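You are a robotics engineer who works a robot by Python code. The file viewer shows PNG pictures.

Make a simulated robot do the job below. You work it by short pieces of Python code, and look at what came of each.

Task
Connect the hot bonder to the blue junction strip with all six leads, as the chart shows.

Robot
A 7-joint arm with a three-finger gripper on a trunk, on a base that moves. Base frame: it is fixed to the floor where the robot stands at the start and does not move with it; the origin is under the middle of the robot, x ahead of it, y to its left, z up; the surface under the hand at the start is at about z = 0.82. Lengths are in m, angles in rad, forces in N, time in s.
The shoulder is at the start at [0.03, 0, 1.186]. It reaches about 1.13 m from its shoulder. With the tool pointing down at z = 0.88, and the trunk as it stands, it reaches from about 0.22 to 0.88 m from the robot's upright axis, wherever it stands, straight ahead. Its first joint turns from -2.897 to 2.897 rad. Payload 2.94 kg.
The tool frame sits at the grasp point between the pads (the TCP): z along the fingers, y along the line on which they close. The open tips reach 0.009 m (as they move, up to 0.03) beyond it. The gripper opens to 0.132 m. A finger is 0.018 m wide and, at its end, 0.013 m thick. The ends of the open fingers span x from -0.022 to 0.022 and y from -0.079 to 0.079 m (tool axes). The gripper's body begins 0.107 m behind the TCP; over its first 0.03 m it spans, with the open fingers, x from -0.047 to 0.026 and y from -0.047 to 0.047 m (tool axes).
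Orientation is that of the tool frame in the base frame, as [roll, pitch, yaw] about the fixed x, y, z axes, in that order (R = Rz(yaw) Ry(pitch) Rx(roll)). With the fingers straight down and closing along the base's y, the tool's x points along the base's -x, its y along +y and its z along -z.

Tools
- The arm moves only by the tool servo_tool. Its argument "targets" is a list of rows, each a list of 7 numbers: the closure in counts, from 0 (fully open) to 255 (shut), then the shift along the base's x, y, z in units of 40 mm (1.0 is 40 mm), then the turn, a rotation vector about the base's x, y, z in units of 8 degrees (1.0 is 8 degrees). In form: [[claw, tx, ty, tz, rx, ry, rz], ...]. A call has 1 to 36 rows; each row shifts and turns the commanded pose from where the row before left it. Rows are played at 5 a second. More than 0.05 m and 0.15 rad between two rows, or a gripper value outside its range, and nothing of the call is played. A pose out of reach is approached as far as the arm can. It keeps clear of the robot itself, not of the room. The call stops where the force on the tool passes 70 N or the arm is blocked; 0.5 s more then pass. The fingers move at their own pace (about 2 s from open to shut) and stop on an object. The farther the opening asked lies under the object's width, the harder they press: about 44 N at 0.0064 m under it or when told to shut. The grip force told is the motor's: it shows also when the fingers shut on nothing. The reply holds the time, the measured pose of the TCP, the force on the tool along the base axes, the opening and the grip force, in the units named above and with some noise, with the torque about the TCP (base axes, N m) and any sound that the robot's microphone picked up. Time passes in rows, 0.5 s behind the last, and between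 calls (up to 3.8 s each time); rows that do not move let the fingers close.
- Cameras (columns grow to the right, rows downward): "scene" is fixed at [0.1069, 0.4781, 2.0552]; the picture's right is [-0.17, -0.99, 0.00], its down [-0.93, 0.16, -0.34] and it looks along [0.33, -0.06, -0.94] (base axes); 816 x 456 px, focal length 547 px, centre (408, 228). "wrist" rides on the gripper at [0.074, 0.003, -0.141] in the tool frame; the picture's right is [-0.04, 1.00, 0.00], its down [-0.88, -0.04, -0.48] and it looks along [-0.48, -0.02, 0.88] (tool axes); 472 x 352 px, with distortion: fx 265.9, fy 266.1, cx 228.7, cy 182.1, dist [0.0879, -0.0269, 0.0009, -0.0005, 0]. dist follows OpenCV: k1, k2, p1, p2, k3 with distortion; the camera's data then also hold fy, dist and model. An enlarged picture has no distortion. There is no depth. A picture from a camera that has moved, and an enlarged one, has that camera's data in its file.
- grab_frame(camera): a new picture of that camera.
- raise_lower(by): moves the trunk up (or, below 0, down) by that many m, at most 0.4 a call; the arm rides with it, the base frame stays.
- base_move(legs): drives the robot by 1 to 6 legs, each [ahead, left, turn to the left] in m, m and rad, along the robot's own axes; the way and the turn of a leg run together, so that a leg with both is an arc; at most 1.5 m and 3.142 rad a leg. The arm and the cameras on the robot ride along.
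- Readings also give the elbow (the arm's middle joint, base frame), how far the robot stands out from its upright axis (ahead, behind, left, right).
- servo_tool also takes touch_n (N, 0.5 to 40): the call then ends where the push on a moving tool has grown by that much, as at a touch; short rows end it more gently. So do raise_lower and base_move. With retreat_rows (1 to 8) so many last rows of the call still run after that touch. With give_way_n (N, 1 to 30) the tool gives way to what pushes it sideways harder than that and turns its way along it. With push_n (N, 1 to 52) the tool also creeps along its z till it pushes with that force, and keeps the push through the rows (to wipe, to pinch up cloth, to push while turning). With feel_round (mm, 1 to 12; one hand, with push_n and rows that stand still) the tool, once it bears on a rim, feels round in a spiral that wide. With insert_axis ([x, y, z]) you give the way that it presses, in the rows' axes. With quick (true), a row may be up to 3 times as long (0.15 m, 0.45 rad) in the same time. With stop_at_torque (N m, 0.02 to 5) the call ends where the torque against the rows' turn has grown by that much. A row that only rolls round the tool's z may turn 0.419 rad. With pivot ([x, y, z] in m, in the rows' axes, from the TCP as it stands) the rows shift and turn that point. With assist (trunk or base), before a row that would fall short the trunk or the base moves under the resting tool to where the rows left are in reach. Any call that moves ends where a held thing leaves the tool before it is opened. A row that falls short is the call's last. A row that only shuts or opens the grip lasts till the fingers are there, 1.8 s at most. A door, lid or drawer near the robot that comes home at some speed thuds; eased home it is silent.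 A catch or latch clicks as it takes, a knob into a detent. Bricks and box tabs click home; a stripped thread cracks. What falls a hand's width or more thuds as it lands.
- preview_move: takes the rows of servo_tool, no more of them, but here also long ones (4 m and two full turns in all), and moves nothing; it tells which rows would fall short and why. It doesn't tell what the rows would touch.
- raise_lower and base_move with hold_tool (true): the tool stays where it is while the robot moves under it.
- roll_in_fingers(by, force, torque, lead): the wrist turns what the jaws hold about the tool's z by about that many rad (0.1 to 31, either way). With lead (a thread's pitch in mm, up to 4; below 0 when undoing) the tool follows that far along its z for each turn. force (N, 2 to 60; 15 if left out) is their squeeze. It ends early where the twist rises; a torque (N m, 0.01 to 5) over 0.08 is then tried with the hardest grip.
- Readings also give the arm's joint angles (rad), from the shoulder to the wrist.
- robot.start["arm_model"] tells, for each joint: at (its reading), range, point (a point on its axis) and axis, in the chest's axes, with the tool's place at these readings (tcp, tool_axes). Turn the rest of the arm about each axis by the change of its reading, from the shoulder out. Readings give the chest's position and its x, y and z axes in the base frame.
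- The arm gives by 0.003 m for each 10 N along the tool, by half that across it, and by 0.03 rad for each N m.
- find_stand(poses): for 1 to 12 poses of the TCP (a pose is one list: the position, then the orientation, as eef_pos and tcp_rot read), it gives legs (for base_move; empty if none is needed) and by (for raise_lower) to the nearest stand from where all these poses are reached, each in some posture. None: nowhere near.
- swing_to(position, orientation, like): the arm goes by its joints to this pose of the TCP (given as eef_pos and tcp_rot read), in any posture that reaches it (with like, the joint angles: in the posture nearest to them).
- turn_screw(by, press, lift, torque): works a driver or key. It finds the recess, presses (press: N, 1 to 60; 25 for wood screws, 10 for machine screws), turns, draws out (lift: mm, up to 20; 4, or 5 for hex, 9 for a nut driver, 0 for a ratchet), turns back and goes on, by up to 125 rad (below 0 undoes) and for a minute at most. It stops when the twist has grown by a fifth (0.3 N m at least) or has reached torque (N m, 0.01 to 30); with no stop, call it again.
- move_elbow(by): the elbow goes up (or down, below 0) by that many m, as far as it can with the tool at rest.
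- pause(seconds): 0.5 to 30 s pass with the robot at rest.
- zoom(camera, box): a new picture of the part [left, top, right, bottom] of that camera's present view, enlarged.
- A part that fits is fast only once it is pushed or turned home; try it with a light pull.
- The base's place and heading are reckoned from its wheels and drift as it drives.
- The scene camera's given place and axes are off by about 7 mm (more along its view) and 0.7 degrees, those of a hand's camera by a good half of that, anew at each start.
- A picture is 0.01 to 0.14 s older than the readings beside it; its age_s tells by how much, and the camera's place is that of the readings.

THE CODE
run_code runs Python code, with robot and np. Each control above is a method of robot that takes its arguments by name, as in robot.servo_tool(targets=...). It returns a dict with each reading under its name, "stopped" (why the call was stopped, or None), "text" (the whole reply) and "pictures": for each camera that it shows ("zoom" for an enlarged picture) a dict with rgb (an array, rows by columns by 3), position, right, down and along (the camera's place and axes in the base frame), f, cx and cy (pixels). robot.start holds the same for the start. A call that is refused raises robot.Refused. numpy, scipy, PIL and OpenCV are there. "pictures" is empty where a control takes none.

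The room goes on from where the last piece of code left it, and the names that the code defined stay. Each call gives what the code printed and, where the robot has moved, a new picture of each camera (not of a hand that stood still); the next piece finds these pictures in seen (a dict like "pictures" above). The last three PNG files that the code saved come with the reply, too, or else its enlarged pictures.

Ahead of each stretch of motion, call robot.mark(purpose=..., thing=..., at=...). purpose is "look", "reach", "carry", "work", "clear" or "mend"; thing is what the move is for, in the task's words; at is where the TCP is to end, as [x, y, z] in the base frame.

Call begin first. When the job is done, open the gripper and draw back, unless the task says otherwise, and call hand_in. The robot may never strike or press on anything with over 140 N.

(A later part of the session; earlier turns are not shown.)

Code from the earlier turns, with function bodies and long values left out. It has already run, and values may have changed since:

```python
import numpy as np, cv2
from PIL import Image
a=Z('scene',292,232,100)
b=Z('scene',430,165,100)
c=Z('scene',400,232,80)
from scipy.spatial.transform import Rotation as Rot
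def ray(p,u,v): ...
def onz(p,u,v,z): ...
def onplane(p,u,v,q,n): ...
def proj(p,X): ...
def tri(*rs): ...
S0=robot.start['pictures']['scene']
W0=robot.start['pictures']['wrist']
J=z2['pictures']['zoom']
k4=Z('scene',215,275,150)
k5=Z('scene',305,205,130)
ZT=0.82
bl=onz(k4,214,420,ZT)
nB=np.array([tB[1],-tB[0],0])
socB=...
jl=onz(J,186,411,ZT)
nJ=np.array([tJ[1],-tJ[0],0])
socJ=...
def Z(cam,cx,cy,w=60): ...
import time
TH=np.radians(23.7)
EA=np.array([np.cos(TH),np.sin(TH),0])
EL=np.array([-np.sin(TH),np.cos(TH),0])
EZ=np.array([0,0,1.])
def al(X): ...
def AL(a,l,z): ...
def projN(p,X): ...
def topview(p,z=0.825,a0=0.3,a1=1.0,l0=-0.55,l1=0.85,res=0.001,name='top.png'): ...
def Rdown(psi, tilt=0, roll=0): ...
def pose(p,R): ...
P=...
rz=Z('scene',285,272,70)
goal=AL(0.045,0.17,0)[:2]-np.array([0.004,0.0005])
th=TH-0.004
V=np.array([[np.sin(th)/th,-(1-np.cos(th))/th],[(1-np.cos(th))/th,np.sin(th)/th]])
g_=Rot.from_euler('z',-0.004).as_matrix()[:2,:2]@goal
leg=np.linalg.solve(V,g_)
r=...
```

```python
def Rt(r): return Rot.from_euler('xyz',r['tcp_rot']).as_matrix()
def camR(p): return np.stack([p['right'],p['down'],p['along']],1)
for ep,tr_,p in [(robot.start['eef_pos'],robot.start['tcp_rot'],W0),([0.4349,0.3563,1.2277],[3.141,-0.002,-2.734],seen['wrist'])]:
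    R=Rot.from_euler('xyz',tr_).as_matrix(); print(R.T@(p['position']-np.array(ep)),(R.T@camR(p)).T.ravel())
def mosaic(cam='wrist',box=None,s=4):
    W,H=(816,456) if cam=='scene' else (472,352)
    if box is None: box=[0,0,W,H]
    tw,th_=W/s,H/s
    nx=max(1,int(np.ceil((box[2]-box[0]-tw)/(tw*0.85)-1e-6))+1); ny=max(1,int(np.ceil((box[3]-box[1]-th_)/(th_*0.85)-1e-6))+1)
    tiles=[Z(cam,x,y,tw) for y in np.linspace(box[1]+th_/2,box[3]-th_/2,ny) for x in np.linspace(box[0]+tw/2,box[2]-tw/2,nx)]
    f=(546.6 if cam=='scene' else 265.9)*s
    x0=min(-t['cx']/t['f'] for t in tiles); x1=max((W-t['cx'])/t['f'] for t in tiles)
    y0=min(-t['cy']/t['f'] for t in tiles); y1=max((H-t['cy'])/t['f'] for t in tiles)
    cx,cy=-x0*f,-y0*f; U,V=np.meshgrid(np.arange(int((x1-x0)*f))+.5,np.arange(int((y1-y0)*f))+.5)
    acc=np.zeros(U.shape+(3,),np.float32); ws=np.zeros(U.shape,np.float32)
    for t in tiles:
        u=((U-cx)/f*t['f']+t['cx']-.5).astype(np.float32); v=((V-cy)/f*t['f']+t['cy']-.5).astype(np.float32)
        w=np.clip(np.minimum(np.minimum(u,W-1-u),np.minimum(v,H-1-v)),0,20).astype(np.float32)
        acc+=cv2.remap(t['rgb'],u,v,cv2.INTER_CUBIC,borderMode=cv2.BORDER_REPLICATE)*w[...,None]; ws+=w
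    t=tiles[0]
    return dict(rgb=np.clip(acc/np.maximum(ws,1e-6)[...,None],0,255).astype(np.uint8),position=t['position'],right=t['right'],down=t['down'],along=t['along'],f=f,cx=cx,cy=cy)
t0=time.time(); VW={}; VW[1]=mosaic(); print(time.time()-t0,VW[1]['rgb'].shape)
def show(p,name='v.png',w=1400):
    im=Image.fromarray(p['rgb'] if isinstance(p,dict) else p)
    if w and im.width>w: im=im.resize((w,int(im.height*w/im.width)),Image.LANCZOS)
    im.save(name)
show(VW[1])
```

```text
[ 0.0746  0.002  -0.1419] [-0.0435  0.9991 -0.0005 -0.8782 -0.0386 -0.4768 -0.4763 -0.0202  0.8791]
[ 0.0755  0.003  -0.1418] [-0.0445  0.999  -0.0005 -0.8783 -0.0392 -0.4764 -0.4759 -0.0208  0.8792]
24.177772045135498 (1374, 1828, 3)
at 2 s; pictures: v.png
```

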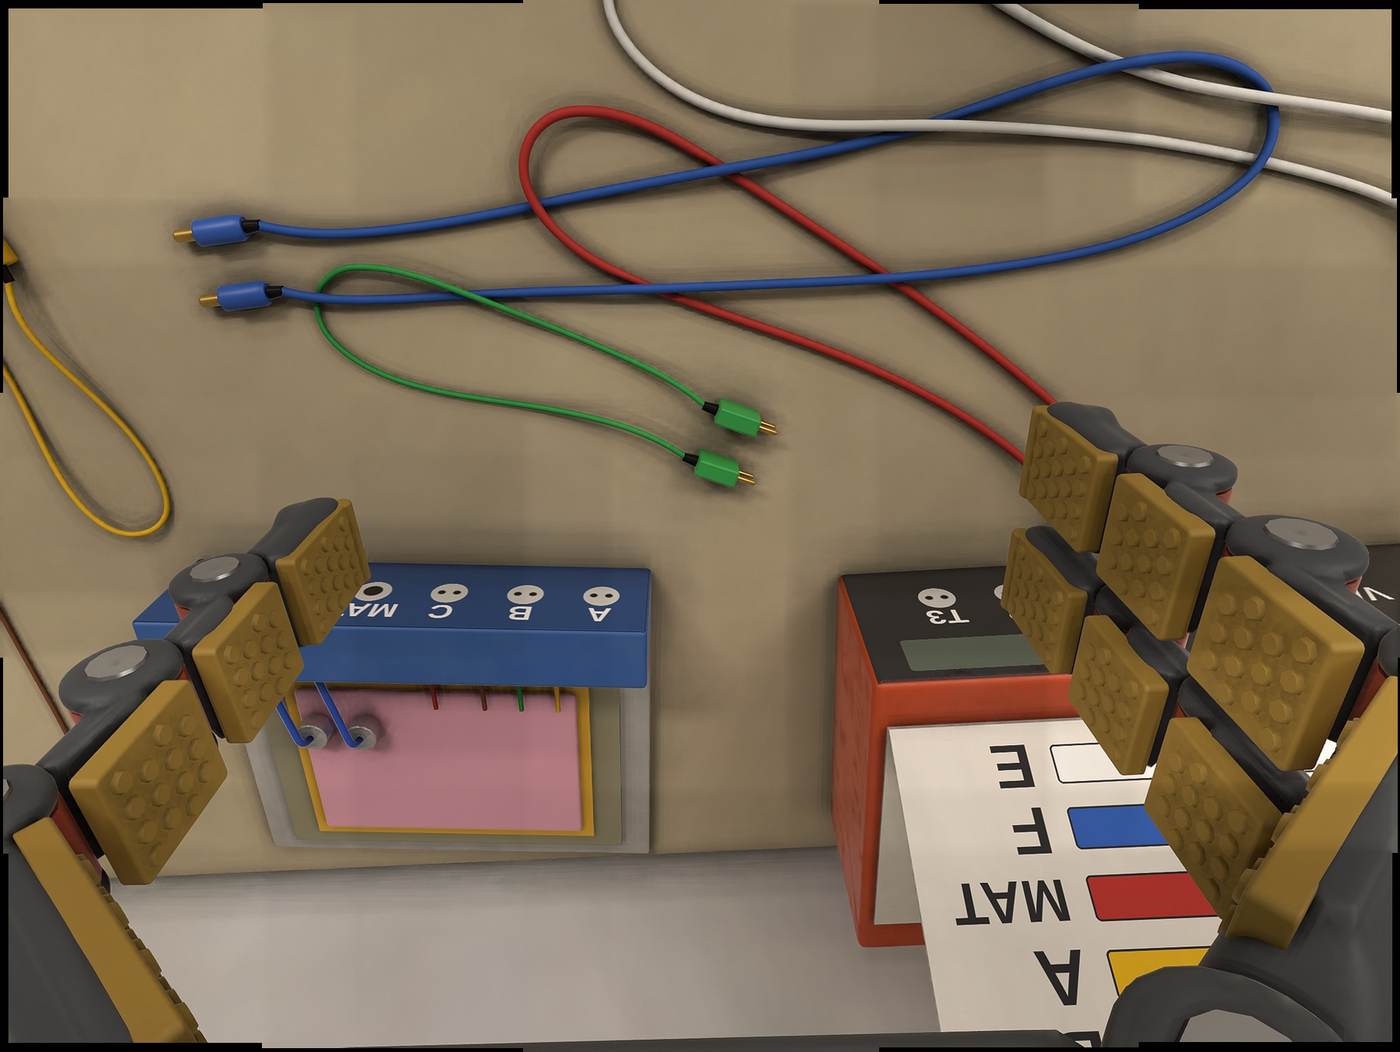

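```python
sc=1828/1400
V1=VW[1]
for n,(u,v) in dict(A=(601,596),B=(525,594),C=(449,593),MAT=(373,591),T3=(936,597)).items():
    s_=(socJ|socB)[n]; w=onz(V1,u*sc,v*sc,0.86); print(n,al(w),al(w)-al(s_))
for n,(u,v,s_) in dict(b1=(200,300,[0.5564,0.0805,0.831]),b2=(174,236,[0.5212,0.062,0.831]),g1=(753,481,[0.5511,0.4604,0.831]),g2=(776,430,[0.5122,0.46,0.831])).items():
    w=onz(V1,u*sc,v*sc,0.831); print(n,al(w),al(w)-al(s_))
Image.fromarray(rz['rgb']).save('rz.png')
def crop(p,u0,v0,u1,v1,k=2):
    im=cv2.resize(p['rgb'][v0:v1,u0:u1],None,fx=k,fy=k,interpolation=cv2.INTER_CUBIC)
    q=dict(p); q.update(rgb=im,f=p['f']*k,cx=(p['cx']-u0)*k,cy=(p['cy']-v0)*k); return q
FL=crop(V1,200,620,520,1000,3); FR=crop(V1,1280,500,1640,1040,2); show(FL,'fl.png'); show(FR,'fr.png')
```

```text
A [0.7818 0.0818 0.86  ] [ 0.0207 -0.0035  0.0013]
B [0.7772 0.0261 0.86  ] [ 0.0213 -0.0046  0.0003]
C [ 0.7735 -0.0295  0.86  ] [ 0.0228 -0.0057  0.0016]
MAT [ 0.7689 -0.0849  0.86  ] [ 0.0234 -0.0074 -0.0001]
T3 [0.7953 0.3283 0.86  ] [0.0165 0.002  0.0012]
b1 [ 0.562  -0.1598  0.831 ] [ 0.0201 -0.0098  0.    ]
b2 [ 0.5227 -0.1631  0.831 ] [ 0.0205 -0.0104  0.    ]
g1 [0.708  0.1965 0.831 ] [ 0.0183 -0.0036  0.    ]
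g2 [0.6699 0.2129 0.831 ] [ 0.016  -0.0025  0.    ]
at 2 s; pictures: rz.png, fl.png, fr.png
```

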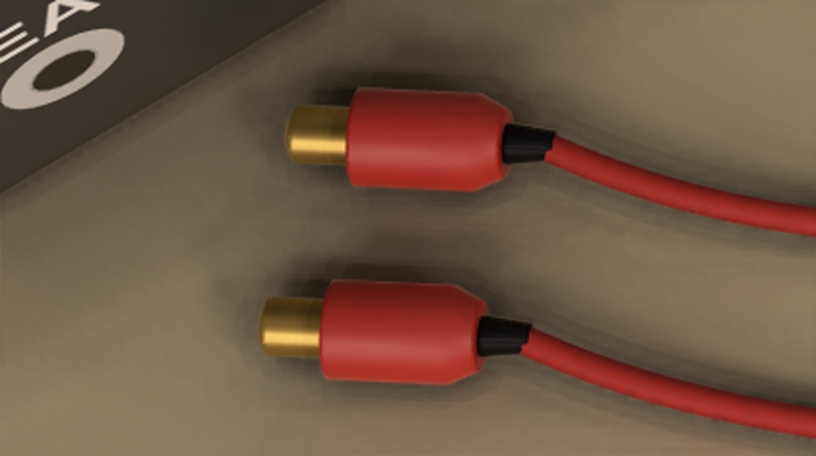

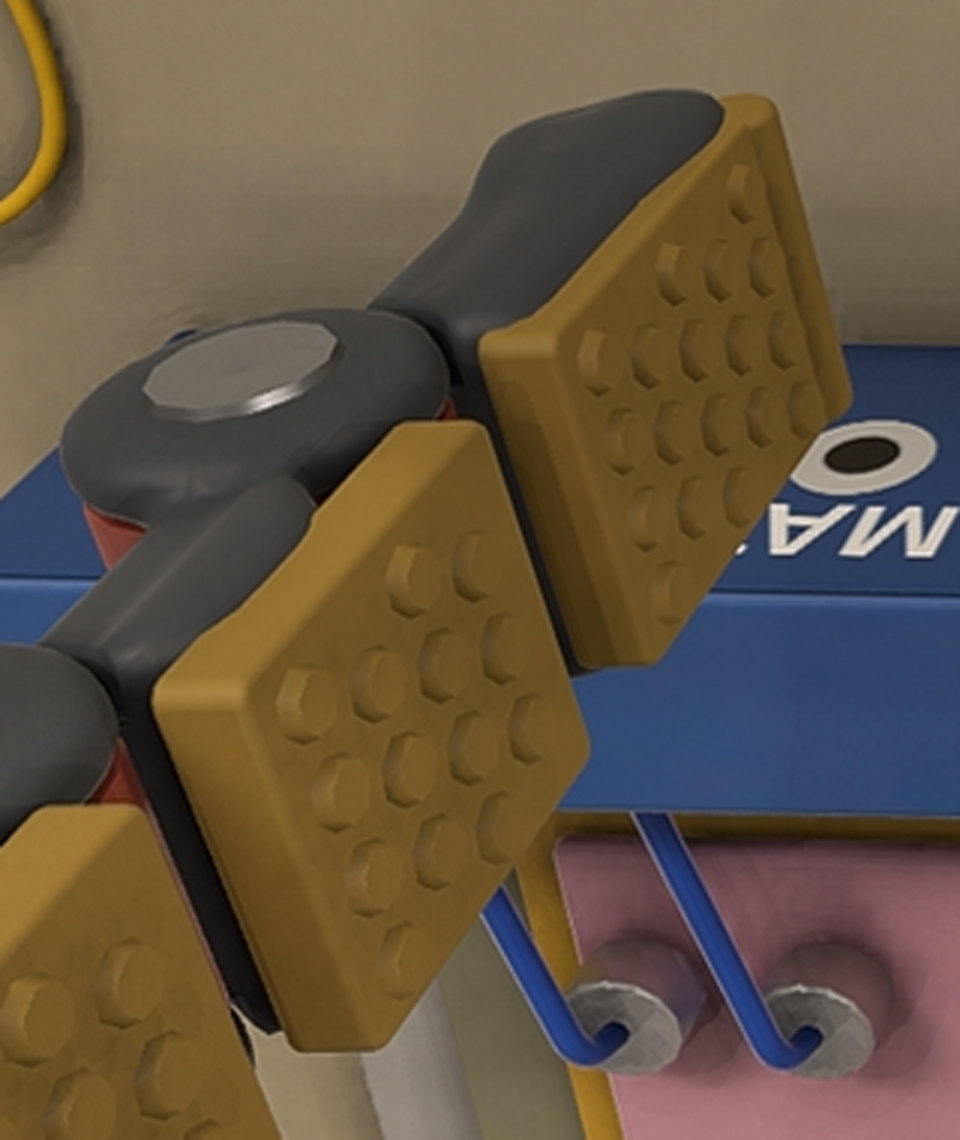

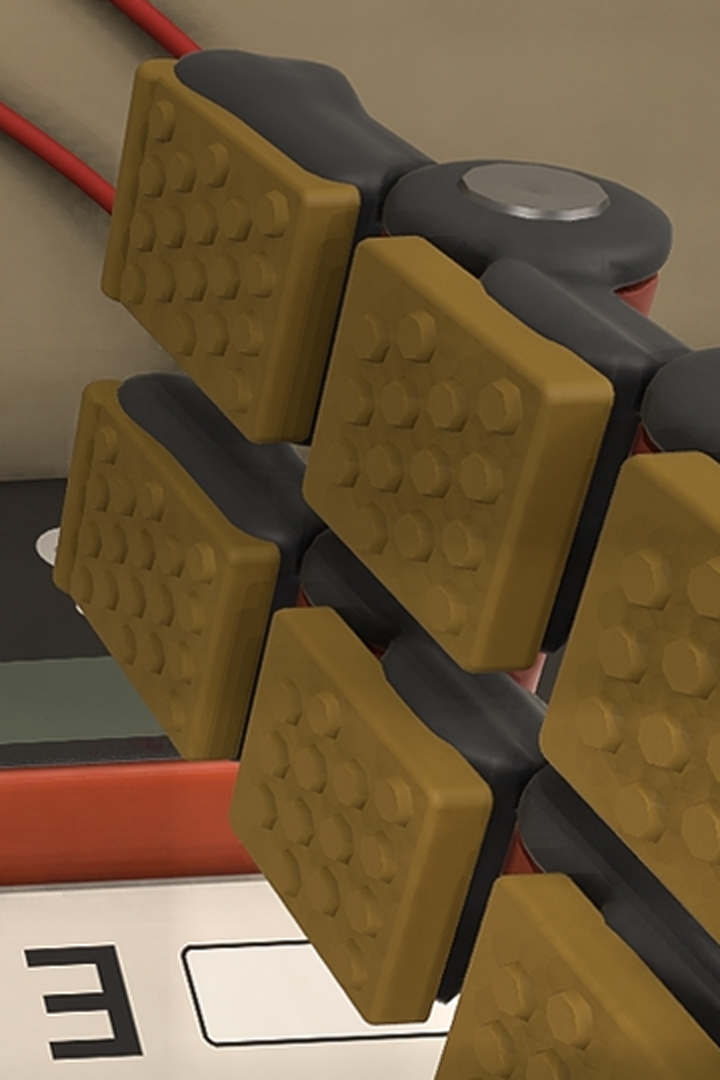

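```python
RC=np.array([[-0.0440,0.9990,-0.0005],[-0.8782,-0.0389,-0.4766],[-0.4761,-0.0205,0.8791]]).T
RC=Rot.from_matrix(RC).as_matrix(); TC=np.array([0.0745,0.0028,-0.1415])
def intool(p,RCm=None,TCm=None):
    RCm=RC if RCm is None else RCm; TCm=TC if TCm is None else TCm
    q=dict(p); q.update(position=TCm,right=RCm[:,0],down=RCm[:,1],along=RCm[:,2]); return q
th_c=[(772,100),(852,408),(553,347),(655,663)]; fi_c=[(138,65),(102,292),(300,195),(252,440),(85,385),(54,585),(228,548),(187,757)]
for u,v in th_c: print('thumb',onplane(intool(FL),u,v,np.array([0,-.066,0]),np.array([0,1.,0]))*1000)
for u,v in fi_c: print('fing',onplane(intool(FR),u,v,np.array([0,.066,0]),np.array([0,1.,0]))*1000)
for n,(u0,v0,u1,v1,u2,v2) in dict(r1=(286,135,347,136,508,144),r2=(261,327,322,329,484,335)).items():
    t=onz(rz,u0,v0,ZT+.011);fr=onz(rz,u1,v1,ZT+.011);bk=onz(rz,u2,v2,ZT+.011)
    print(n,al(t),al(fr),al(bk),'pin %.4f body %.4f head %.1f'%(np.linalg.norm(t-fr),np.linalg.norm(fr-bk),np.degrees(np.arctan2(*(t-bk)[1::-1]))))
dd=np.linalg.norm(fr-rz['position']); cz=(fr-rz['position'])@rz['along']; print('dia',100*cz/rz['f'],'pin',59*cz/rz['f'])

LAST={'r':None}; LOG=[]
def toolpose(p):
    R=Rot.from_matrix(camR(p)).as_matrix()@RC.T; return p['position']-R@TC,R
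def now():
    return toolpose(robot.grab_frame(camera='wrist')['pictures']['wrist'])
def cnt(w): return float(np.clip(255*(1-w/0.132),0,255))
def path_rows(p0,R0,wps,c0,c1=None,vmax=0.04,wmax=0.12,cspan=(0,1),ease=True,nmin=2):
    from scipy.interpolate import PchipInterpolator
    from scipy.spatial.transform import Slerp
    Ps=[np.array(p0,float)]+[np.array(w[0],float) for w in wps]; Rs=[R0]+[w[1] for w in wps]
    seg=[max(np.linalg.norm(Ps[k+1]-Ps[k])/vmax,Rot.from_matrix(Rs[k+1]@Rs[k].T).magnitude()/wmax,0.05) for k in range(len(wps))]
    s=np.r_[0,np.cumsum(seg)]; T=s[-1]
    fp=PchipInterpolator(s,np.array(Ps)); fr=Slerp(s,Rot.from_matrix(np.array(Rs)))
    n=max(nmin,int(np.ceil(T+(2 if ease else 0))))
    while True:
        k=np.arange(n)+.5; w=np.minimum(1,np.minimum(k,n-k)/2.) if ease else np.ones(n)
        ss=np.clip(np.r_[0,np.cumsum(w)]/w.sum()*T,0,T)
        pp=fp(ss); rr=fr(ss); dp=np.diff(pp,axis=0); dr=(rr[1:]*rr[:-1].inv()).as_rotvec()
        if np.linalg.norm(dp,axis=1).max()<min(0.049,vmax*1.25) and np.linalg.norm(dr,axis=1).max()<0.147: break
        n+=1
    c1=c0 if c1 is None else c1
    cs=c0+(c1-c0)*np.clip((np.arange(1,n+1)/n-cspan[0])/max(cspan[1]-cspan[0],1e-6),0,1)
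    return [[float(c_)]+[float(x) for x in a_/0.04]+[float(x) for x in np.degrees(b_)/8] for c_,a_,b_ in zip(cs,dp,dr)]
ST={'c':0.}
def brief(r):
    p,R=now(); fw=-R[:,0]
    print('t %.1f al'%r['clock'],al(p),'head %.1f'%np.degrees(np.arctan2(fw[1],fw[0])),'zaxis',R[:,2].round(3),'F(a,l,z)',al(r['wrist_force']).round(1),'T',al(r['torque']).round(2),'open',r['opening'],'grip',r['finger_force'],'| stopped:',r['stopped'])
    for ln in r['text'].split('\n'):
        if ln.split(':')[0] not in ('clock','eef_pos','tcp_rot','wrist_force','torque','opening','finger_force','joint angles','elbow','trunk travel left (down, up)','robot x, y, heading','stands out','chest position','chest axes'): print('   >',ln)
    LOG.append((r['eef_pos'],r['tcp_rot'],p,R))
def play(rows,**kw):
    r=robot.servo_tool(targets=rows,**kw); ST['c']=rows[-1][0]; LAST['r']=r; brief(r); return r
def go(wps,c=None,preview=False,kw={},**k):
    p0,R0=now(); rows=path_rows(p0,R0,wps,ST['c'],c,**k)
    if preview: print(len(rows),robot.preview_move(targets=rows)['text']); return rows
    r=play(rows,**kw); p,R=now()
    print('   err mm',(al(p-wps[-1][0])*1000).round(1),'deg',np.degrees(Rot.from_matrix(R@wps[-1][1].T).as_rotvec()).round(2),'rows',len(rows),'q',r['joint angles'])
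    return r
print(now())
```

```text
thumb [  7.2869 -66.       6.0387]
thumb [-11.0399 -66.       5.9772]
thumb [  7.9789 -66.     -20.5076]
thumb [ -9.1056 -66.     -20.1866]
fing [21.9846 66.      2.6237]
fing [ 4.4908 66.      2.1764]
fing [ 22.5247  66.     -22.6166]
fing [  5.957   66.     -23.1641]
fing [-3.4246 66.      2.3688]
fing [-21.1979  66.       1.8016]
fing [ -2.1881  66.     -23.0788]
fing [-18.8413  66.     -23.6032]
r1 [0.7537 0.4622 0.831 ] [0.7468 0.4521 0.831 ] [0.7278 0.4259 0.831 ] pin 0.0122 body 0.0323 head 78.1
r2 [0.7217 0.4852 0.831 ] [0.7147 0.4753 0.831 ] [0.6961 0.449  0.831 ] pin 0.0121 body 0.0321 head 78.4
dia 0.019773551233743428 pin 0.011666395227908622
(array([0.4339, 0.3561, 1.228 ]), array([[-0.9182, -0.396 , -0.0023],
       [-0.396 ,  0.9182, -0.0004],
       [ 0.0023,  0.0005, -1.    ]]))
at 2 s; pictures: none, as the robot has not moved
```

```python
fr1=AL(0.762,0.455,0.83); h1=np.radians(77.5)
def hv(h): return np.array([np.cos(h),np.sin(h),0])
def lv(h): return np.array([-np.sin(h),np.cos(h),0])
G=fr1-0.024*hv(h1)
robot.mark(purpose='reach',thing='red lead',at=[float(x) for x in G+0.02*EZ])
wp=[(AL(0.67,0.37,1.04),Rdown(np.radians(55),roll=np.radians(-4)))]
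go(wp,c=cnt(0.030),preview=True)
r=go(wp,c=cnt(0.030),cspan=(0,0.3))
```

```text
10 every row is in reach
t 4.8 al [0.6698 0.373  1.0406] head 54.7 zaxis [ 0.061 -0.045 -0.997] F(a,l,z) [-0.7  0.6 -0.4] T [-0.03  0.01  0.  ] open 0.0303 grip 0.1 | stopped: None
   > joints allow a turn about the tool's z of: [3.142, -2.793]
   err mm [-0.2  3.   0.6] deg [-0.26 -0.24 -0.31] rows 10 q [-0.365, 0.37, 0.389, 1.459, -0.094, 0.906, -0.126]
at 5 s; pictures: scene, wrist
```

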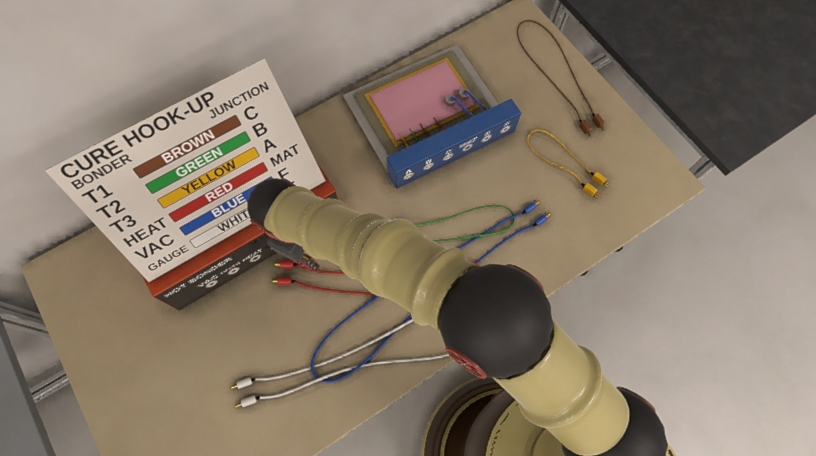

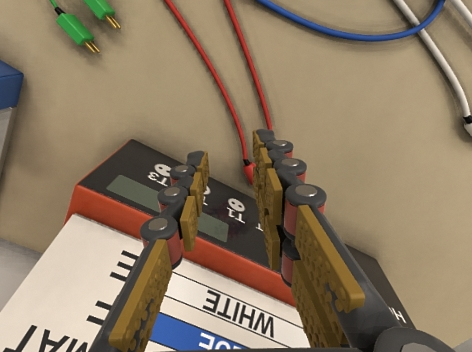

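```python
VW[2]=mosaic(box=[0,0,354,264]); show(VW[2],w=None); print(VW[2]['rgb'].shape,now())
```

```text
(1035, 1382, 3) (array([0.4634, 0.6107, 1.0406]), array([[-0.578 , -0.8137,  0.0611],
       [-0.816 ,  0.5763, -0.0448],
       [ 0.0012, -0.0757, -0.9971]]))
at 5 s; pictures: v.png
```

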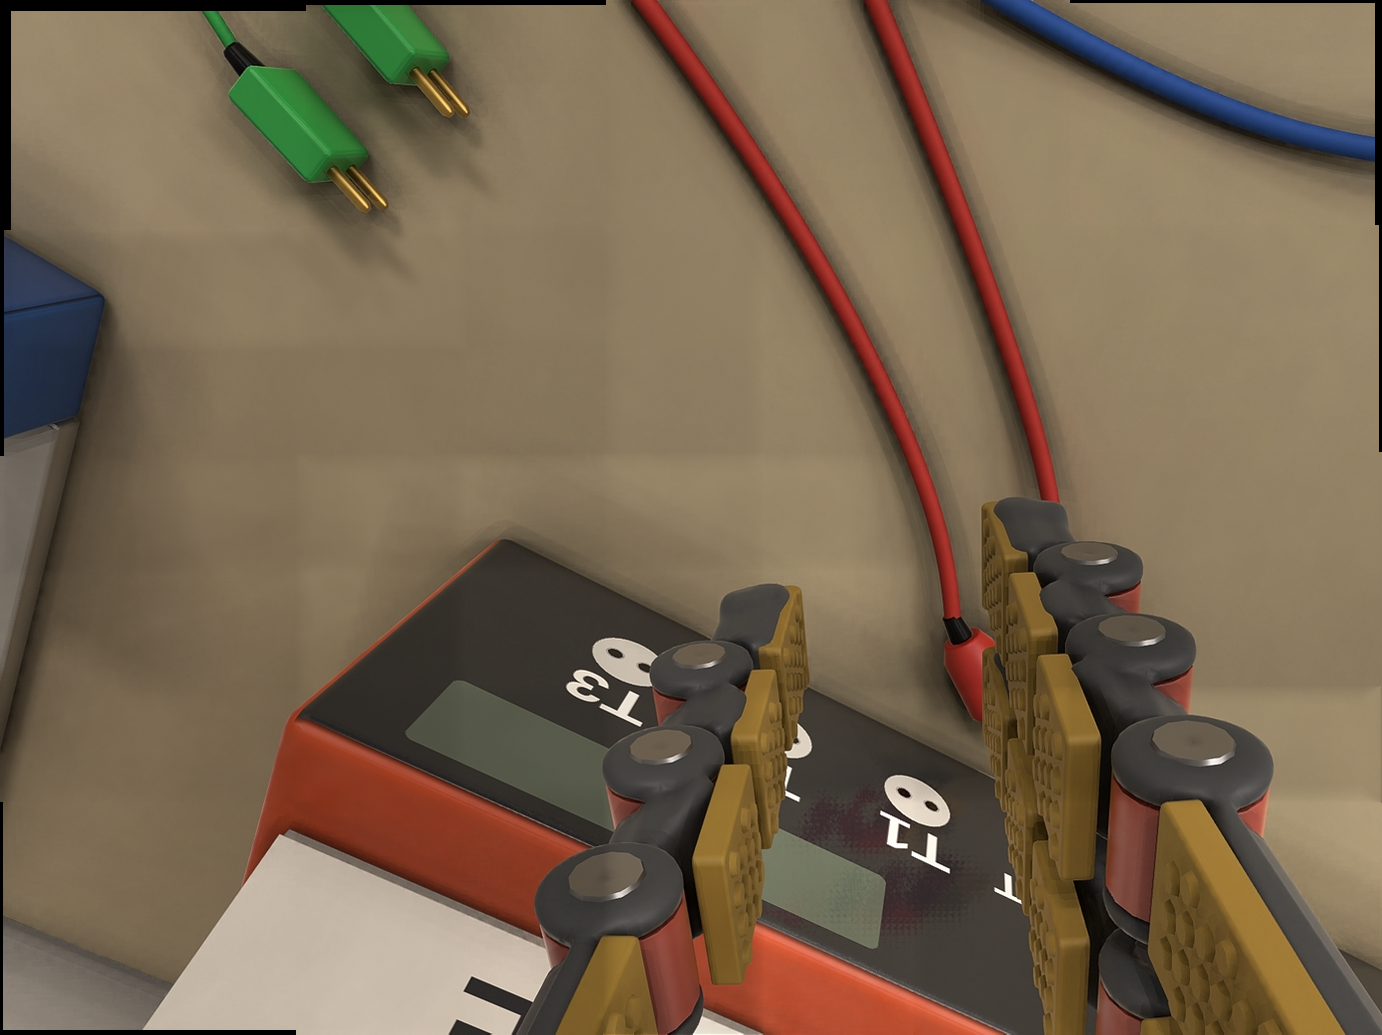

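```python
from scipy.optimize import least_squares
NB=['T3','T2','T1','HEAT','GAUGE','VAC']; NJ=['F','E','MAT','C','B','A']
KIND=dict(T1='tc',T2='tc',T3='tc',A='tc',B='tc',C='tc',HEAT='pw',MAT='pw',VAC='va',GAUGE='va',E='va',F='va')
# calibration state
CAL=dict(he=np.zeros(6),sc=np.zeros(6),B=np.r_[(socB['T3']+AL(0.016,0.002,0.001)),np.radians(23.0),0.055,0],J=np.r_[socJ['F']+AL(0.024,-0.009,0),np.radians(18.5),0.055,0])
def sock(n,cal=None):
    cal=cal or CAL
    P,k=(cal['B'],NB.index(n)) if n in NB else (cal['J'],NJ.index(n))
    return P[:3]+k*P[4]*(lv(P[3])+P[5]*EZ),P[3]
def isscene(p): return np.linalg.norm(p['position']-S0['position'])<1e-3
def cor(p,cal=None):
    cal=cal or CAL; q=dict(p); R=Rot.from_matrix(camR(p)).as_matrix()
    e=cal['sc'] if isscene(p) else cal['he']
    R2=R@Rot.from_rotvec(e[3:]).as_matrix()
    q.update(position=p['position']+R@e[:3],right=R2[:,0],down=R2[:,1],along=R2[:,2]); return q
def rect(p,X,h,half=0.022,res=0.0002):
    g=np.arange(-half,half+res/2,res); U,V=np.meshgrid(g,g)
    P=X-U[...,None]*lv(h)-V[...,None]*EZ; uv=projN(p,P).astype(np.float32)-.5
    return cv2.remap(p['rgb'],uv[...,0],uv[...,1],cv2.INTER_LINEAR)
def templ(kind,res=0.0002,half=0.014):
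    g=np.arange(-half,half+res/2,res); U,V=np.meshgrid(g,g); r_=np.hypot(U,V)
    sm=lambda d:np.clip(d/res/2+.5,0,1)
    T=sm(0.0127-r_)
    if kind=='tc': T=T*sm(np.hypot(np.abs(U)-0.0055,V)-0.0024)
    else: T=T*sm(r_-(0.0065 if kind=='pw' else 0.0045))
    return T.astype(np.float32)
def findsock(p,n,half=0.026):
    X,h=sock(n); q=cor(p); im=rect(q,X,h,half)
    G_=im.min(2).astype(np.float32); T=templ(KIND[n]); M=cv2.matchTemplate(G_,T,cv2.TM_CCOEFF_NORMED)
    v,u=np.unravel_index(M.argmax(),M.shape); s=M[v,u]
    if not(0<u<M.shape[1]-1 and 0<v<M.shape[0]-1): return None,0,im
    du=.5*(M[v,u-1]-M[v,u+1])/(M[v,u-1]-2*s+M[v,u+1]); dv=.5*(M[v-1,u]-M[v+1,u])/(M[v-1,u]-2*s+M[v+1,u])
    U=(u+du-(M.shape[1]-1)/2)*0.0002; V=(v+dv-(M.shape[0]-1)/2)*0.0002
    im=im.copy(); cv2.circle(im,(int(round(u+du+T.shape[1]//2)),int(round(v+dv+T.shape[0]//2))),63,(255,0,0),1)
    return projN(q,X-U*lv(h)-V*EZ),float(s),im
OBS=[]  # (picture without rgb, name, uv)
def bare(p): return {k:v for k,v in p.items() if k!='rgb'}
def addsocks(p,names=None,thr=0.85,half=0.026,sheet=None):
    out=[]
    for n in (names or NB+NJ):
        uv0=projN(cor(p),sock(n)[0]); H,W=p['rgb'].shape[:2]
        if (sock(n)[0]-p['position'])@p['along']<0.05 or not(10<uv0[0]<W-10 and 10<uv0[1]<H-10): continue
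        uv,s,im=findsock(p,n,half)
        if uv is not None and s>thr:
            OBS.append((bare(p),n,uv)); out.append((n,round(s,2)))
            if sheet is not None: sheet.append(im)
    return out
sh=[]
print(addsocks(VW[1],sheet=sh),addsocks(VW[2],sheet=sh))
CAL['sc'][:3]=camR(S0).T@AL(0.018,-0.002,0)
print(addsocks(k4,sheet=sh),addsocks(k5,['T2','T3'],sheet=sh),addsocks(J,sheet=sh))
def sheet(ims,name='sheet.png',n=6):
    ims=ims+[np.zeros_like(ims[0])]*(-len(ims)%n); Image.fromarray(np.vstack([np.hstack(ims[k:k+n]) for k in range(0,len(ims),n)])).save(name)
sheet(sh)
```

```text
[('T3', 0.87), ('MAT', 0.86), ('C', 0.88), ('B', 0.87), ('A', 0.85)] []
[('T1', 0.89), ('HEAT', 0.89), ('GAUGE', 0.9), ('VAC', 0.9)] [('T2', 0.91), ('T3', 0.91)] []
at 5 s; pictures: sheet.png
```

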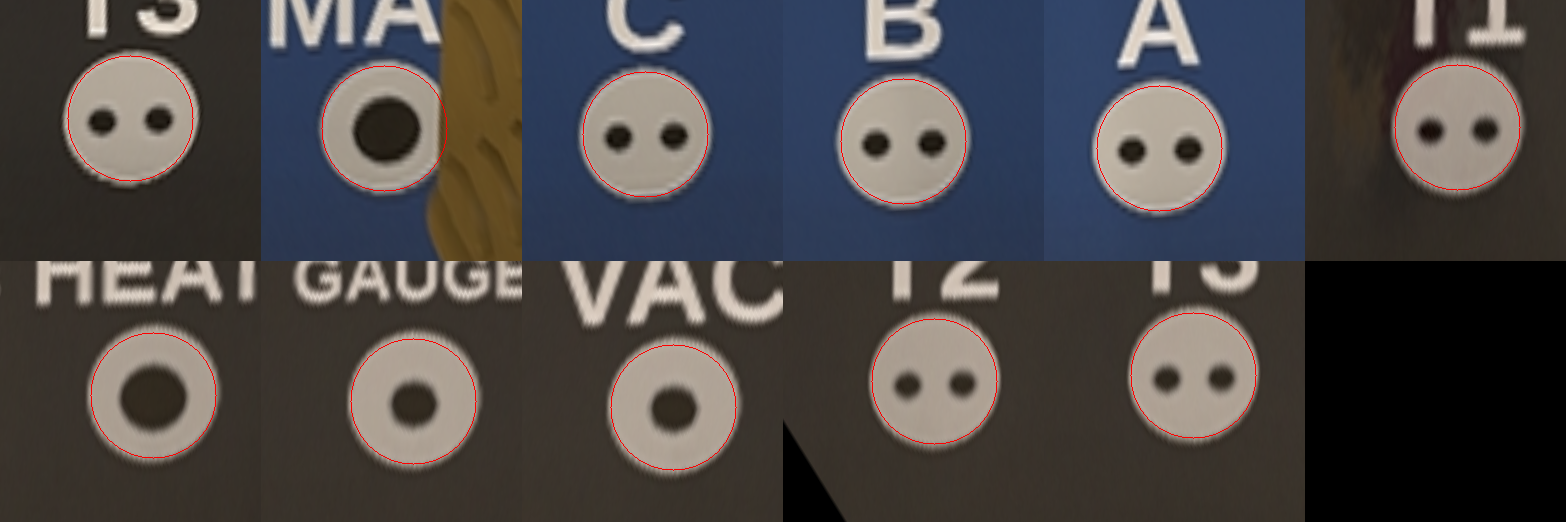

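```python
def templ(kind,res=0.0002,half=0.0146):
    g=np.arange(-half,half+res/2,res); U,V=np.meshgrid(g,g); r_=np.hypot(U,V)
    sm=lambda d:np.clip(d/res/3+.5,0,1)
    T=sm(0.0134-r_)
    if kind=='tc': T=T*sm(np.hypot(np.abs(U)-0.0055,V)-0.0026)
    else: T=T*sm(r_-(0.0066 if kind=='pw' else 0.0046))
    return T.astype(np.float32)
OBS.clear(); sh=[]
for p,nm in [(VW[1],None),(VW[2],None),(k4,None),(k5,['T2','T3']),(J,NJ)]: print(addsocks(p,nm,half=0.04,sheet=sh,thr=0.8))
PTS={}
def addpt(p,n,u,v): OBS.append((bare(p),n,np.array([u,v],float))); PTS.setdefault(n,None)
addpt(VW[2],'g1top',367,209);addpt(VW[2],'g1bot',385,206);addpt(VW[2],'g2top',450,114);addpt(VW[2],'g2bot',466,113)
addpt(c,'g1top',251,174);addpt(c,'g1bot',251,191);addpt(c,'g2top',278,332);addpt(c,'g2bot',279,349)
G1=crop(VW[1],880,500,1040,660,6); show(G1,'g1.png'); sheet(sh)
```

```text
[('T3', 0.96), ('MAT', 0.9), ('C', 0.96), ('B', 0.97), ('A', 0.96)]
[('T3', 0.82), ('T1', 0.91)]
[('T1', 0.95), ('HEAT', 0.95), ('GAUGE', 0.96), ('VAC', 0.97)]
[('T2', 0.96), ('T3', 0.95)]
[('F', 0.94), ('E', 0.94), ('MAT', 0.93), ('C', 0.94), ('B', 0.95), ('A', 0.95)]
at 5 s; pictures: g1.png
```

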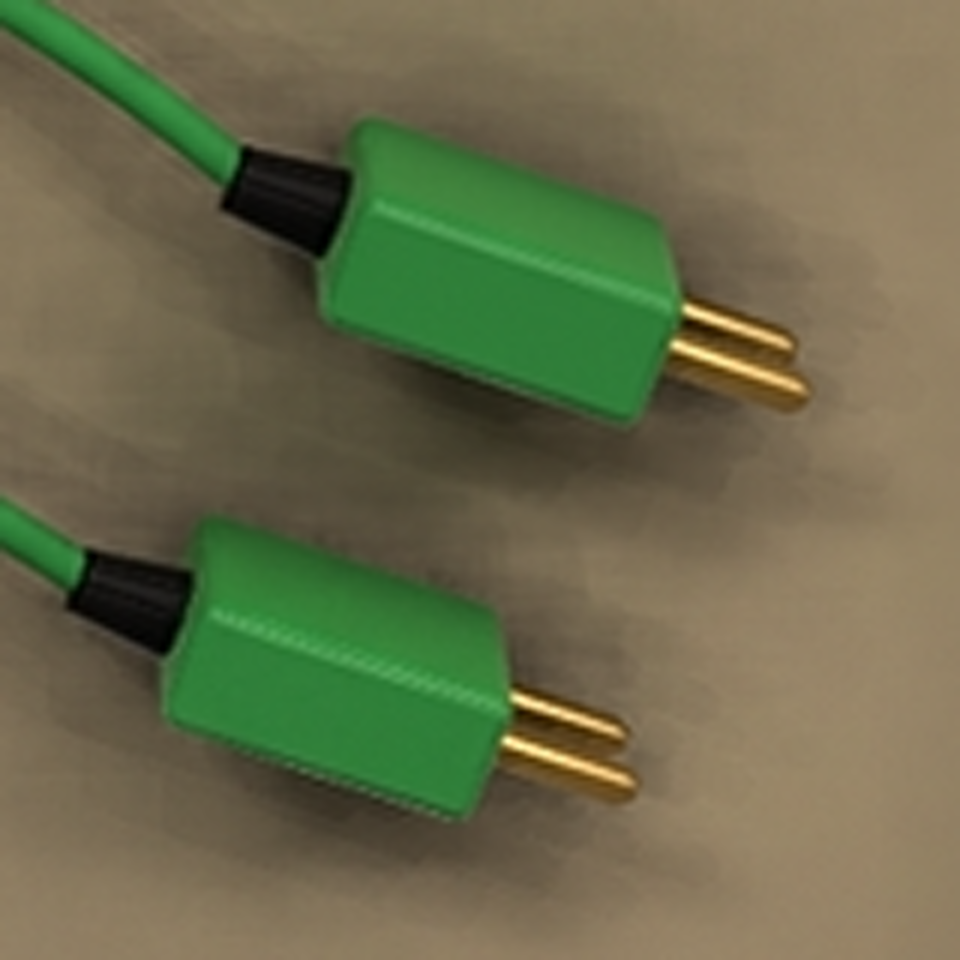

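```python
OBS[:]=[o for o in OBS if o[1] in KIND]; PTS.clear()
for p,L in [(VW[2],[(363.5,205),(382,203),(447,110),(463,110)]),(c,[(258,171),(259,188),(285,330),(286,347)]),(G1,[(620,785),(610,736),(792,394),(780,347)])]:
    for n,(u,v) in zip(['g1top','g1bot','g2top','g2bot'],L): addpt(p,n,u,v)
addpt(VW[2],'r1boot',954,620); addpt(rz,'r1boot',551,146)
PADS=[(bare(intool(FL)),np.array([sx*.0085,-.0667,.008]),uv) for sx,uv in ((1,(772,100)),(-1,(852,408)))]+[(bare(intool(FR)),np.array([x,.0667,.008]),uv) for x,uv in ((.0215,(138,65)),(.0045,(102,292)),(-.0045,(85,385)),(-.0215,(54,585)))]
def BA(verbose=True,drift=False):
    names=[n for n in PTS if sum(o[1]==n for o in OBS)>1]
    for n in names:
        if PTS[n] is None: PTS[n]=tri(*[ray(cor(o[0]),*o[2]) for o in OBS if o[1]==n])[0]
    x0=np.r_[CAL['he'],CAL['sc'],CAL['B'],CAL['J'],np.ravel([PTS[n] for n in names])]
    def un(x): return dict(he=x[:6],sc=x[6:12],B=x[12:18],J=x[18:24]),{n:x[24+3*k:27+3*k] for k,n in enumerate(names)}
    def res(x,rep=False):
        cal,pts=un(x); out=[]
        for p,n,uv in OBS:
            if n not in KIND and n not in pts: continue
            X=sock(n,cal)[0] if n in KIND else pts[n]; q=cor(p,cal); dz=(X-q['position'])@q['along']
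            e=(projN(q,X)-uv)*dz/q['f']; out+=list(e/(0.00025 if n in KIND else 0.0004))
            if rep and np.abs(e).max()>rep: print('  ',n,'scene' if isscene(p) else al(p['position']),(e*1000).round(2))
        for p,X,uv in PADS:
            q=cor(p,cal); out+=list((projN(q,X)-uv)*.17/q['f']/0.0008)
        out+=list(cal['he'][:3]/.003)+list(cal['he'][3:]/.006)+list(cal['sc'][:3]/.01)+list(cal['sc'][3:]/.015)
        out+=[(cal['B'][4]-.055)/.0002,(cal['J'][4]-.055)/.0002,cal['B'][5]/.001,cal['J'][5]/.001,(cal['B'][2]-cal['J'][2])/.002]
        return np.array(out)
    s=least_squares(res,x0,x_scale=0.001,loss='soft_l1',f_scale=2); cal,pts=un(s.x); CAL.update({k:v.copy() for k,v in cal.items()}); PTS.update(pts)
    sd=np.sqrt(np.diag(np.linalg.inv(s.jac.T@s.jac)))
    if verbose:
        res(s.x,0.0005); print('rms',np.sqrt(np.mean(s.fun**2)).round(2),'n',len(OBS))
        print('he',(CAL['he']*1000).round(1),'sd',(sd[:6]*1000).round(1)); print('sc',(CAL['sc']*1000).round(1))
        for k,o in (('B',12),('J',18)): print(k,al(CAL[k][:3]),np.degrees(CAL[k][3]).round(2),CAL[k][4:],'sd',(sd[o:o+3]*1000).round(1))
BA()
for n in PTS: print(n,al(PTS[n]))
```

```text
rms 0.42 n 33
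he [  1.1  -1.7   1.6   3.8 -10.4   3.8] sd [0.5 0.5 0.8 2.8 1.8 3.1]
sc [-3.2  5.7 -4.3 15.9  2.1 -8.5]
B [0.7889 0.3207 0.8644] 24.25 [ 0.0549 -0.0001] sd [0.9 0.9 1.4]
J [ 0.7516 -0.196   0.8651] 19.12 [ 0.055 -0.   ] sd [2.3 1.5 1.6]
g1top [0.7021 0.1909 0.839 ]
g1bot [0.7022 0.1908 0.8277]
g2top [0.6655 0.2065 0.8388]
g2bot [0.6652 0.2066 0.828 ]
r1boot [0.7325 0.413  0.8354]
at 5 s; pictures: none, as the robot has not moved
```

```python
def tcam(p): return cor(intool(p)) if False else cor(dict(intool(p)))
q=tcam(VW[2]); ex=np.array([1.,0,0])
for n,u,v,x in [('thumb tip',801,588,.0085),('thumb -x tip',809,690,-.0085),('near tip',983,505,.0215),('near outer',1066,503,.0215),('hub1 c',1089,551,.024),('hub1 out',1143,566,.023),('hub2 c',1131,629,.024),('hub2 out',1196,650,.023),('hub3 c',1193,741,.024),('hub3 out',1274,768,.023),('th hub1',698,654,.011)]:
    print(n,(onplane(q,u,v,x*ex,ex)*1000).round(1))
ZT=0.8225
rq=cor(rz); PL={}
for n,(u0,v0,u1,v1,u2,v2) in dict(r1=(286,135,347,137,508,144),r2=(261,327,322,329,484,335)).items():
    t=onz(rq,u0,v0,ZT+.010);fr=onz(rq,u1,v1,ZT+.010);bk=onz(rq,u2,v2,ZT+.010); h=np.arctan2(*(t-bk)[1::-1]); PL[n]=(fr,h)
    print(n,al(fr),np.degrees(h),'to face',(sock('T1')[0]-fr)@hv(CAL['B'][3]))
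print('bonder top',onplane(cor(VW[2]),301,716,sock('T1')[0],hv(CAL['B'][3])),'bottom',onplane(cor(VW[2]),505,540,sock('T1')[0],hv(CAL['B'][3])))
```

```text
thumb tip [  8.5 -15.3  30.2]
thumb -x tip [ -8.5 -15.1  25.1]
near tip [21.5 15.8 30.2]
near outer [21.5 29.2 29.2]
hub1 c [24.  28.1 -0.5]
hub1 out [23.  34.7 -4.5]
hub2 c [ 24.   28.7 -26.8]
hub2 out [ 23.   35.1 -31.1]
hub3 c [ 24.   29.4 -52.7]
hub3 out [ 23.   35.9 -56.4]
th hub1 [ 11.  -27.7  -0.2]
r1 [0.7573 0.4465 0.8325] 78.57870271145411 to face 0.030395467600258803
r2 [0.7248 0.4694 0.8325] 78.86992038104367 to face 0.0626703386352697
bonder top [0.6182 0.5559 0.9579] bottom [0.6185 0.5552 0.8267]
at 5 s; pictures: none, as the robot has not moved
```

```python
fr1,h1=PL['r1']; Rg=Rdown(h1,roll=np.radians(-6))
Gp=fr1-0.024*hv(h1)-0.024*Rg[:,2]
robot.mark(purpose='reach',thing='red lead',at=[float(x) for x in Gp])
r=go([(Gp-0.10*Rg[:,2]-0.012*EA,Rg),(Gp-0.045*Rg[:,2],Rg)],c=cnt(0.0262),cspan=(0,0.3))
VW[3]=mosaic(box=[118,30,354,260],s=4); show(VW[3],w=None)
```

```text
t 6.6 al [0.737  0.4289 0.9014] head 78.7 zaxis [ 0.099 -0.019 -0.995] F(a,l,z) [0.1 0.5 1.1] T [-0.    0.02  0.04] open 0.0262 grip 0.1 | stopped: None
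   > joints allow a turn about the tool's z of: [3.491, -2.443]
   err mm [-0.6 -2.2  0.3] deg [0.07 0.21 0.08] rows 7 q [-0.41, 0.691, 0.403, 1.227, -0.122, 0.766, -0.469]
at 7 s; pictures: scene, wrist, v.png
```

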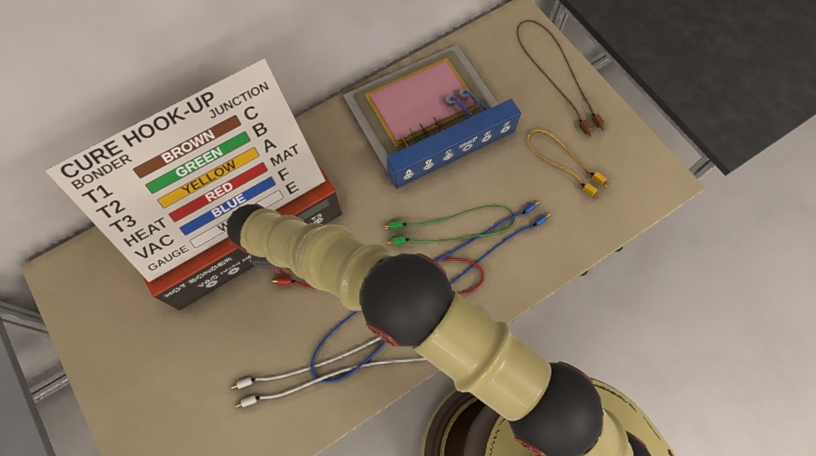

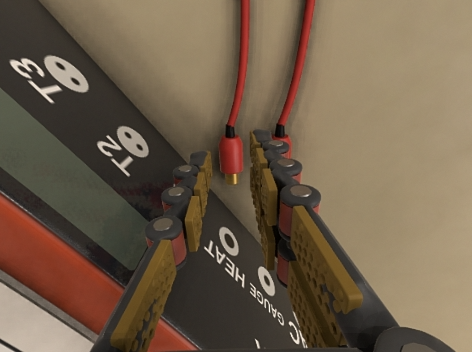

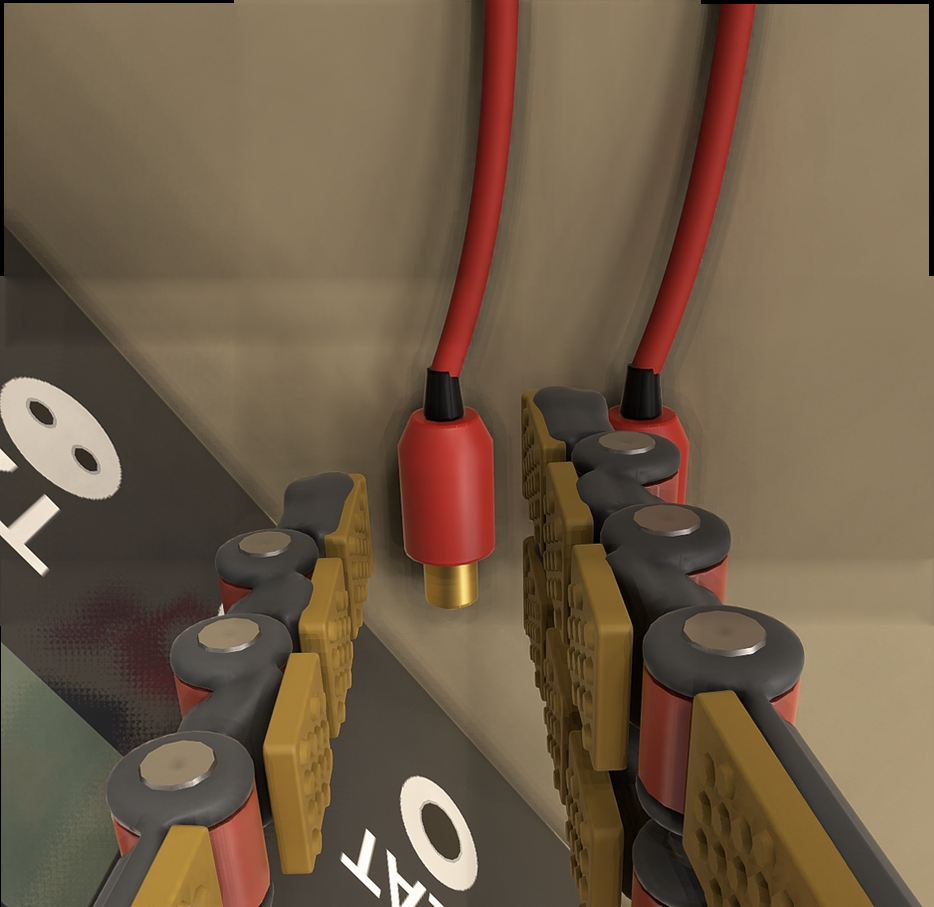

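```python
def wsocks(names,thr=0.88,half=0.024,s=4):
    out=[]; p0=robot.grab_frame(camera='wrist')['pictures']['wrist']; sh=[]
    for n in names:
        X=sock(n)[0]
        if (X-p0['position'])@p0['along']<0.05: continue
        u,v=projN(cor(p0),X)
        if not(8<u<464 and 8<v<344): continue
        p=Z('wrist',u,v,472/s); out+=addsocks(p,[n],thr=thr,half=half,sheet=sh)
    return out,sh
o,sh=wsocks(NB); print(o); addpt(VW[3],'r1boot',444,374); BA()

# plug frame: x along the pins, origin at the body's front face
def ringpts(x,r,n=40,y0=0,z0=0):
    t=np.linspace(0,2*np.pi,n,endpoint=False); return np.c_[np.full(n,x),y0+r*np.cos(t),z0+r*np.sin(t)]
def parts(kind,D):
    if kind=='tc':
        L,Wd,Tk,Lp,rp,e=D; pts=[]
        S=np.array([[np.cos(a_)*np.cos(b_),np.sin(a_)*np.cos(b_),np.sin(b_)] for a_ in np.linspace(0,2*np.pi,16,endpoint=False) for b_ in np.linspace(-np.pi/2,np.pi/2,9)])
        body=np.vstack([np.array([x,y,z])+e*S for x in(-e,-L+e) for y in(-Wd/2+e,Wd/2-e) for z in(-Tk/2+e,Tk/2-e)])
        pins=[np.vstack([ringpts(0,rp,y0=y),np.array([Lp-rp,y,0])+rp*S]) for y in(-.0055,.0055)]
        return [body]+pins+[np.vstack([ringpts(-L,.0036),ringpts(-L-.009,.0027)])]
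    L,rb,Lp,rp,Lc,rc,e=D
    body=np.vstack([ringpts(0,rb-.0008),ringpts(-.0008,rb),ringpts(-L+Lc,rb),ringpts(-L,rc)])
    pin=np.vstack([ringpts(0,rp)]+[ringpts(Lp-e+e*np.sin(t),rp-e+e*np.cos(t)) for t in np.linspace(0,np.pi/2,5)])
    return [body,pin,np.vstack([ringpts(-L,.004),ringpts(-L-.009,.003)])]
DIM=dict(red=[.032,.010,.012,.0058,.006,.007,.0015],blue=[.032,.009,.0135,.004,.006,.0065,.003],white=[.032,.009,.0135,.004,.006,.0065,.003],tc=[.030,.022,.014,.014,.0018,.0015])
def Rplug(h,pitch=0,roll=0): return Rot.from_euler('ZYX',[h,-pitch,roll]).as_matrix()
def contour(q,kind,D,X,R,step=4):
    PP=parts(kind,D); UV=[projN(q,X+P@R.T) for P in PP]; H=[cv2.convexHull(u.astype(np.float32),returnPoints=False)[:,0] for u in UV]; out=[]
    for k,(u,h) in enumerate(zip(UV,H)):
        if k==len(PP)-1: continue
        cen=u[h].mean(0); acc=0
        for i0,i1 in zip(h,np.roll(h,-1)):
            d=u[i1]-u[i0]; Ln=np.linalg.norm(d)
            if Ln<1e-6: continue
            nn=np.array([d[1],-d[0]])/Ln; nn*=np.sign(nn@(u[i0]-cen))
            while acc<Ln:
                t=acc/Ln; pt=u[i0]+t*d; acc+=step
                if any(j!=k and cv2.pointPolygonTest(UV[j][H[j]].astype(np.float32),(float(pt[0]),float(pt[1])),True)>-2.5 and not (k==0 and 0<j<len(PP)-1 and ((X-q['position'])@R[:,0])>0) for j in range(len(PP))): continue
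                out.append((k,i0,i1,t,pt,nn))
            acc-=Ln
    return out
def edges(p,C,rng):
    im=cv2.GaussianBlur(p['rgb'].astype(np.float32),(0,0),0.8); s=np.arange(-rng-1,rng+1.01,.5)
    pts=np.array([c_[4] for c_ in C]); ns=np.array([c_[5] for c_ in C]); tg=ns[:,::-1]*[1,-1]; prof=0
    for o in(-1.5,0,1.5):
        uv=(pts[:,None]+o*tg[:,None]+s[None,:,None]*ns[:,None]-.5).astype(np.float32); prof=prof+cv2.remap(im,uv[...,0],uv[...,1],cv2.INTER_LINEAR,borderMode=cv2.BORDER_REPLICATE)/3
    g=np.linalg.norm(prof[:,4:]-prof[:,:-4],axis=2); s2=s[2:-2]; gw=g*np.exp(-.5*(s2/(rng*.9))**2)
    j=np.clip(gw.argmax(1),1,len(s2)-2); r_=np.arange(len(C)); den=g[r_,j-1]-2*g[r_,j]+g[r_,j+1]
    off=s2[j]+np.clip(.25*(g[r_,j-1]-g[r_,j+1])/np.where(den<-1e-6,den,-1e6),-.5,.5)
    H,W=im.shape[:2]; ok=(pts[:,0]>3)&(pts[:,0]<W-3)&(pts[:,1]>3)&(pts[:,1]<H-3)
    return pts+off[:,None]*ns,np.clip(g[r_,j]/25,0,1)*ok
def fitplug(pics,kind,D,X,hpr,sig,sigD=None,rngs=(10,6,4,3,2.5),X0=None,hpr0=None,mask=None):
    # sig: prior sd for shift along plug heading, left, up, and heading, pitch, roll
    D=np.array(D,float); X0=np.array(X if X0 is None else X0); hpr0=np.array(hpr if hpr0 is None else hpr0,float); Bm=Rplug(hpr0[0]); sig=np.array(sig,float)
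    nd=0 if sigD is None else len(D); x=np.r_[Bm.T@(X-X0),np.array(hpr)-hpr0,np.zeros(nd)]
    un=lambda x:(X0+Bm@x[:3],Rplug(*(hpr0+x[3:6])),D+(x[6:] if nd else 0))
    Q=[cor(p) for p in pics]
    for rng in rngs:
        Xc,Rc,Dc=un(x); data=[]
        for p,q in zip(pics,Q):
            C=contour(q,kind,Dc,Xc,Rc)
            if mask is not None: C=[c_ for c_ in C if mask(p,c_)]
            e,w=edges(p,C,rng); data.append((q,np.array([c_[:3] for c_ in C]),np.array([c_[3] for c_ in C])[:,None],np.array([c_[5] for c_ in C]),e,w))
        def res(x):
            Xc,Rc,Dc=un(x); PP=parts(kind,Dc); o=np.r_[0,np.cumsum([len(P) for P in PP])]; A=np.vstack(PP)@Rc.T+Xc; out=[]
            for q,I,t,ns,e,w in data:
                uv=projN(q,A[o[I[:,0]]+I[:,1]])*(1-t)+projN(q,A[o[I[:,0]]+I[:,2]])*t
                d=((uv-e)*ns).sum(1); cs=max(0.7,rng/4); out.append(w*np.sign(d)*np.sqrt(np.log1p((d/cs)**2))*cs/1.5)
            return np.r_[np.concatenate(out),x[:6]/sig,(x[6:]/sigD if nd else [])]
        s=least_squares(res,x,x_scale=np.r_[[.001]*3,[.03]*3,[.001]*nd],diff_step=None,max_nfev=15); x=s.x
    Xc,Rc,Dc=un(x); sd=np.sqrt(np.diag(np.linalg.inv(s.jac.T@s.jac)))
    return Xc,hpr0+x[3:6],Dc,sd
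def overlay(p,kind,D,X,hpr,k=3,half=.04,extra=[]):
    q=cor(p); R=Rplug(*hpr); cen=X-0.012*R[:,0]; u,v=projN(q,cen); hw=half*q['f']/((cen-q['position'])@q['along']); k=300/hw
    M=np.array([[k,0,300-k*u+(k-1)/2],[0,k,300-k*v+(k-1)/2]]); im=cv2.warpAffine(p['rgb'],M,(600,600),flags=cv2.INTER_CUBIC)
    for c_ in contour(q,kind,D,X,R,step=5/k*1.5): cv2.circle(im,tuple(((c_[4]-[u,v])*k*16+299.5*16).round().astype(int).tolist()),16,(0,255,255) if kind!='tc' else (255,0,255),-1,cv2.LINE_AA,4)
    for P in extra: cv2.circle(im,tuple(((projN(q,P)-[u,v])*k*16+299.5*16).round().astype(int).tolist()),20,(0,255,0),-1,cv2.LINE_AA,4)
    return im
X,hpr,D,sd=fitplug([VW[3],rz],'rd',DIM['red'],PL['r1'][0],[PL['r1'][1],0,0],[.003,.003,.003,.05,.01,1e-4],sigD=0.001)
print(al(X),np.degrees(hpr),D*1000,sd*1000)
sheet([overlay(p,'rd',D,X,hpr) for p in (VW[3],rz)],n=2)
```

```text
[('T3', 0.95), ('T2', 0.94), ('HEAT', 0.94), ('GAUGE', 0.94)]
rms 0.46 n 38
he [ 0.8 -2.3  1.5 -0.4 -8.6 -0.6] sd [0.4 0.4 0.8 1.5 1.2 1.9]
sc [ -1.9   6.5  -4.9  17.6   0.2 -12.5]
B [0.7897 0.3217 0.8653] 24.5 [0.055 0.   ] sd [0.5 0.6 0.9]
J [ 0.7547 -0.1952  0.8664] 19.39 [ 0.055 -0.   ] sd [1.6 1.  1.5]
[0.7579 0.4459 0.8303] [78.5133  0.3408 -0.    ] [30.3598  9.9997 12.5392  5.9963  6.0327  6.9504  1.3085] [0.1161 0.0657 0.2528 3.0406 8.8391 0.1    0.1766 0.0331 0.2983 0.0659 0.2539 0.1672 0.6783]
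at 7 s; pictures: sheet.png
```

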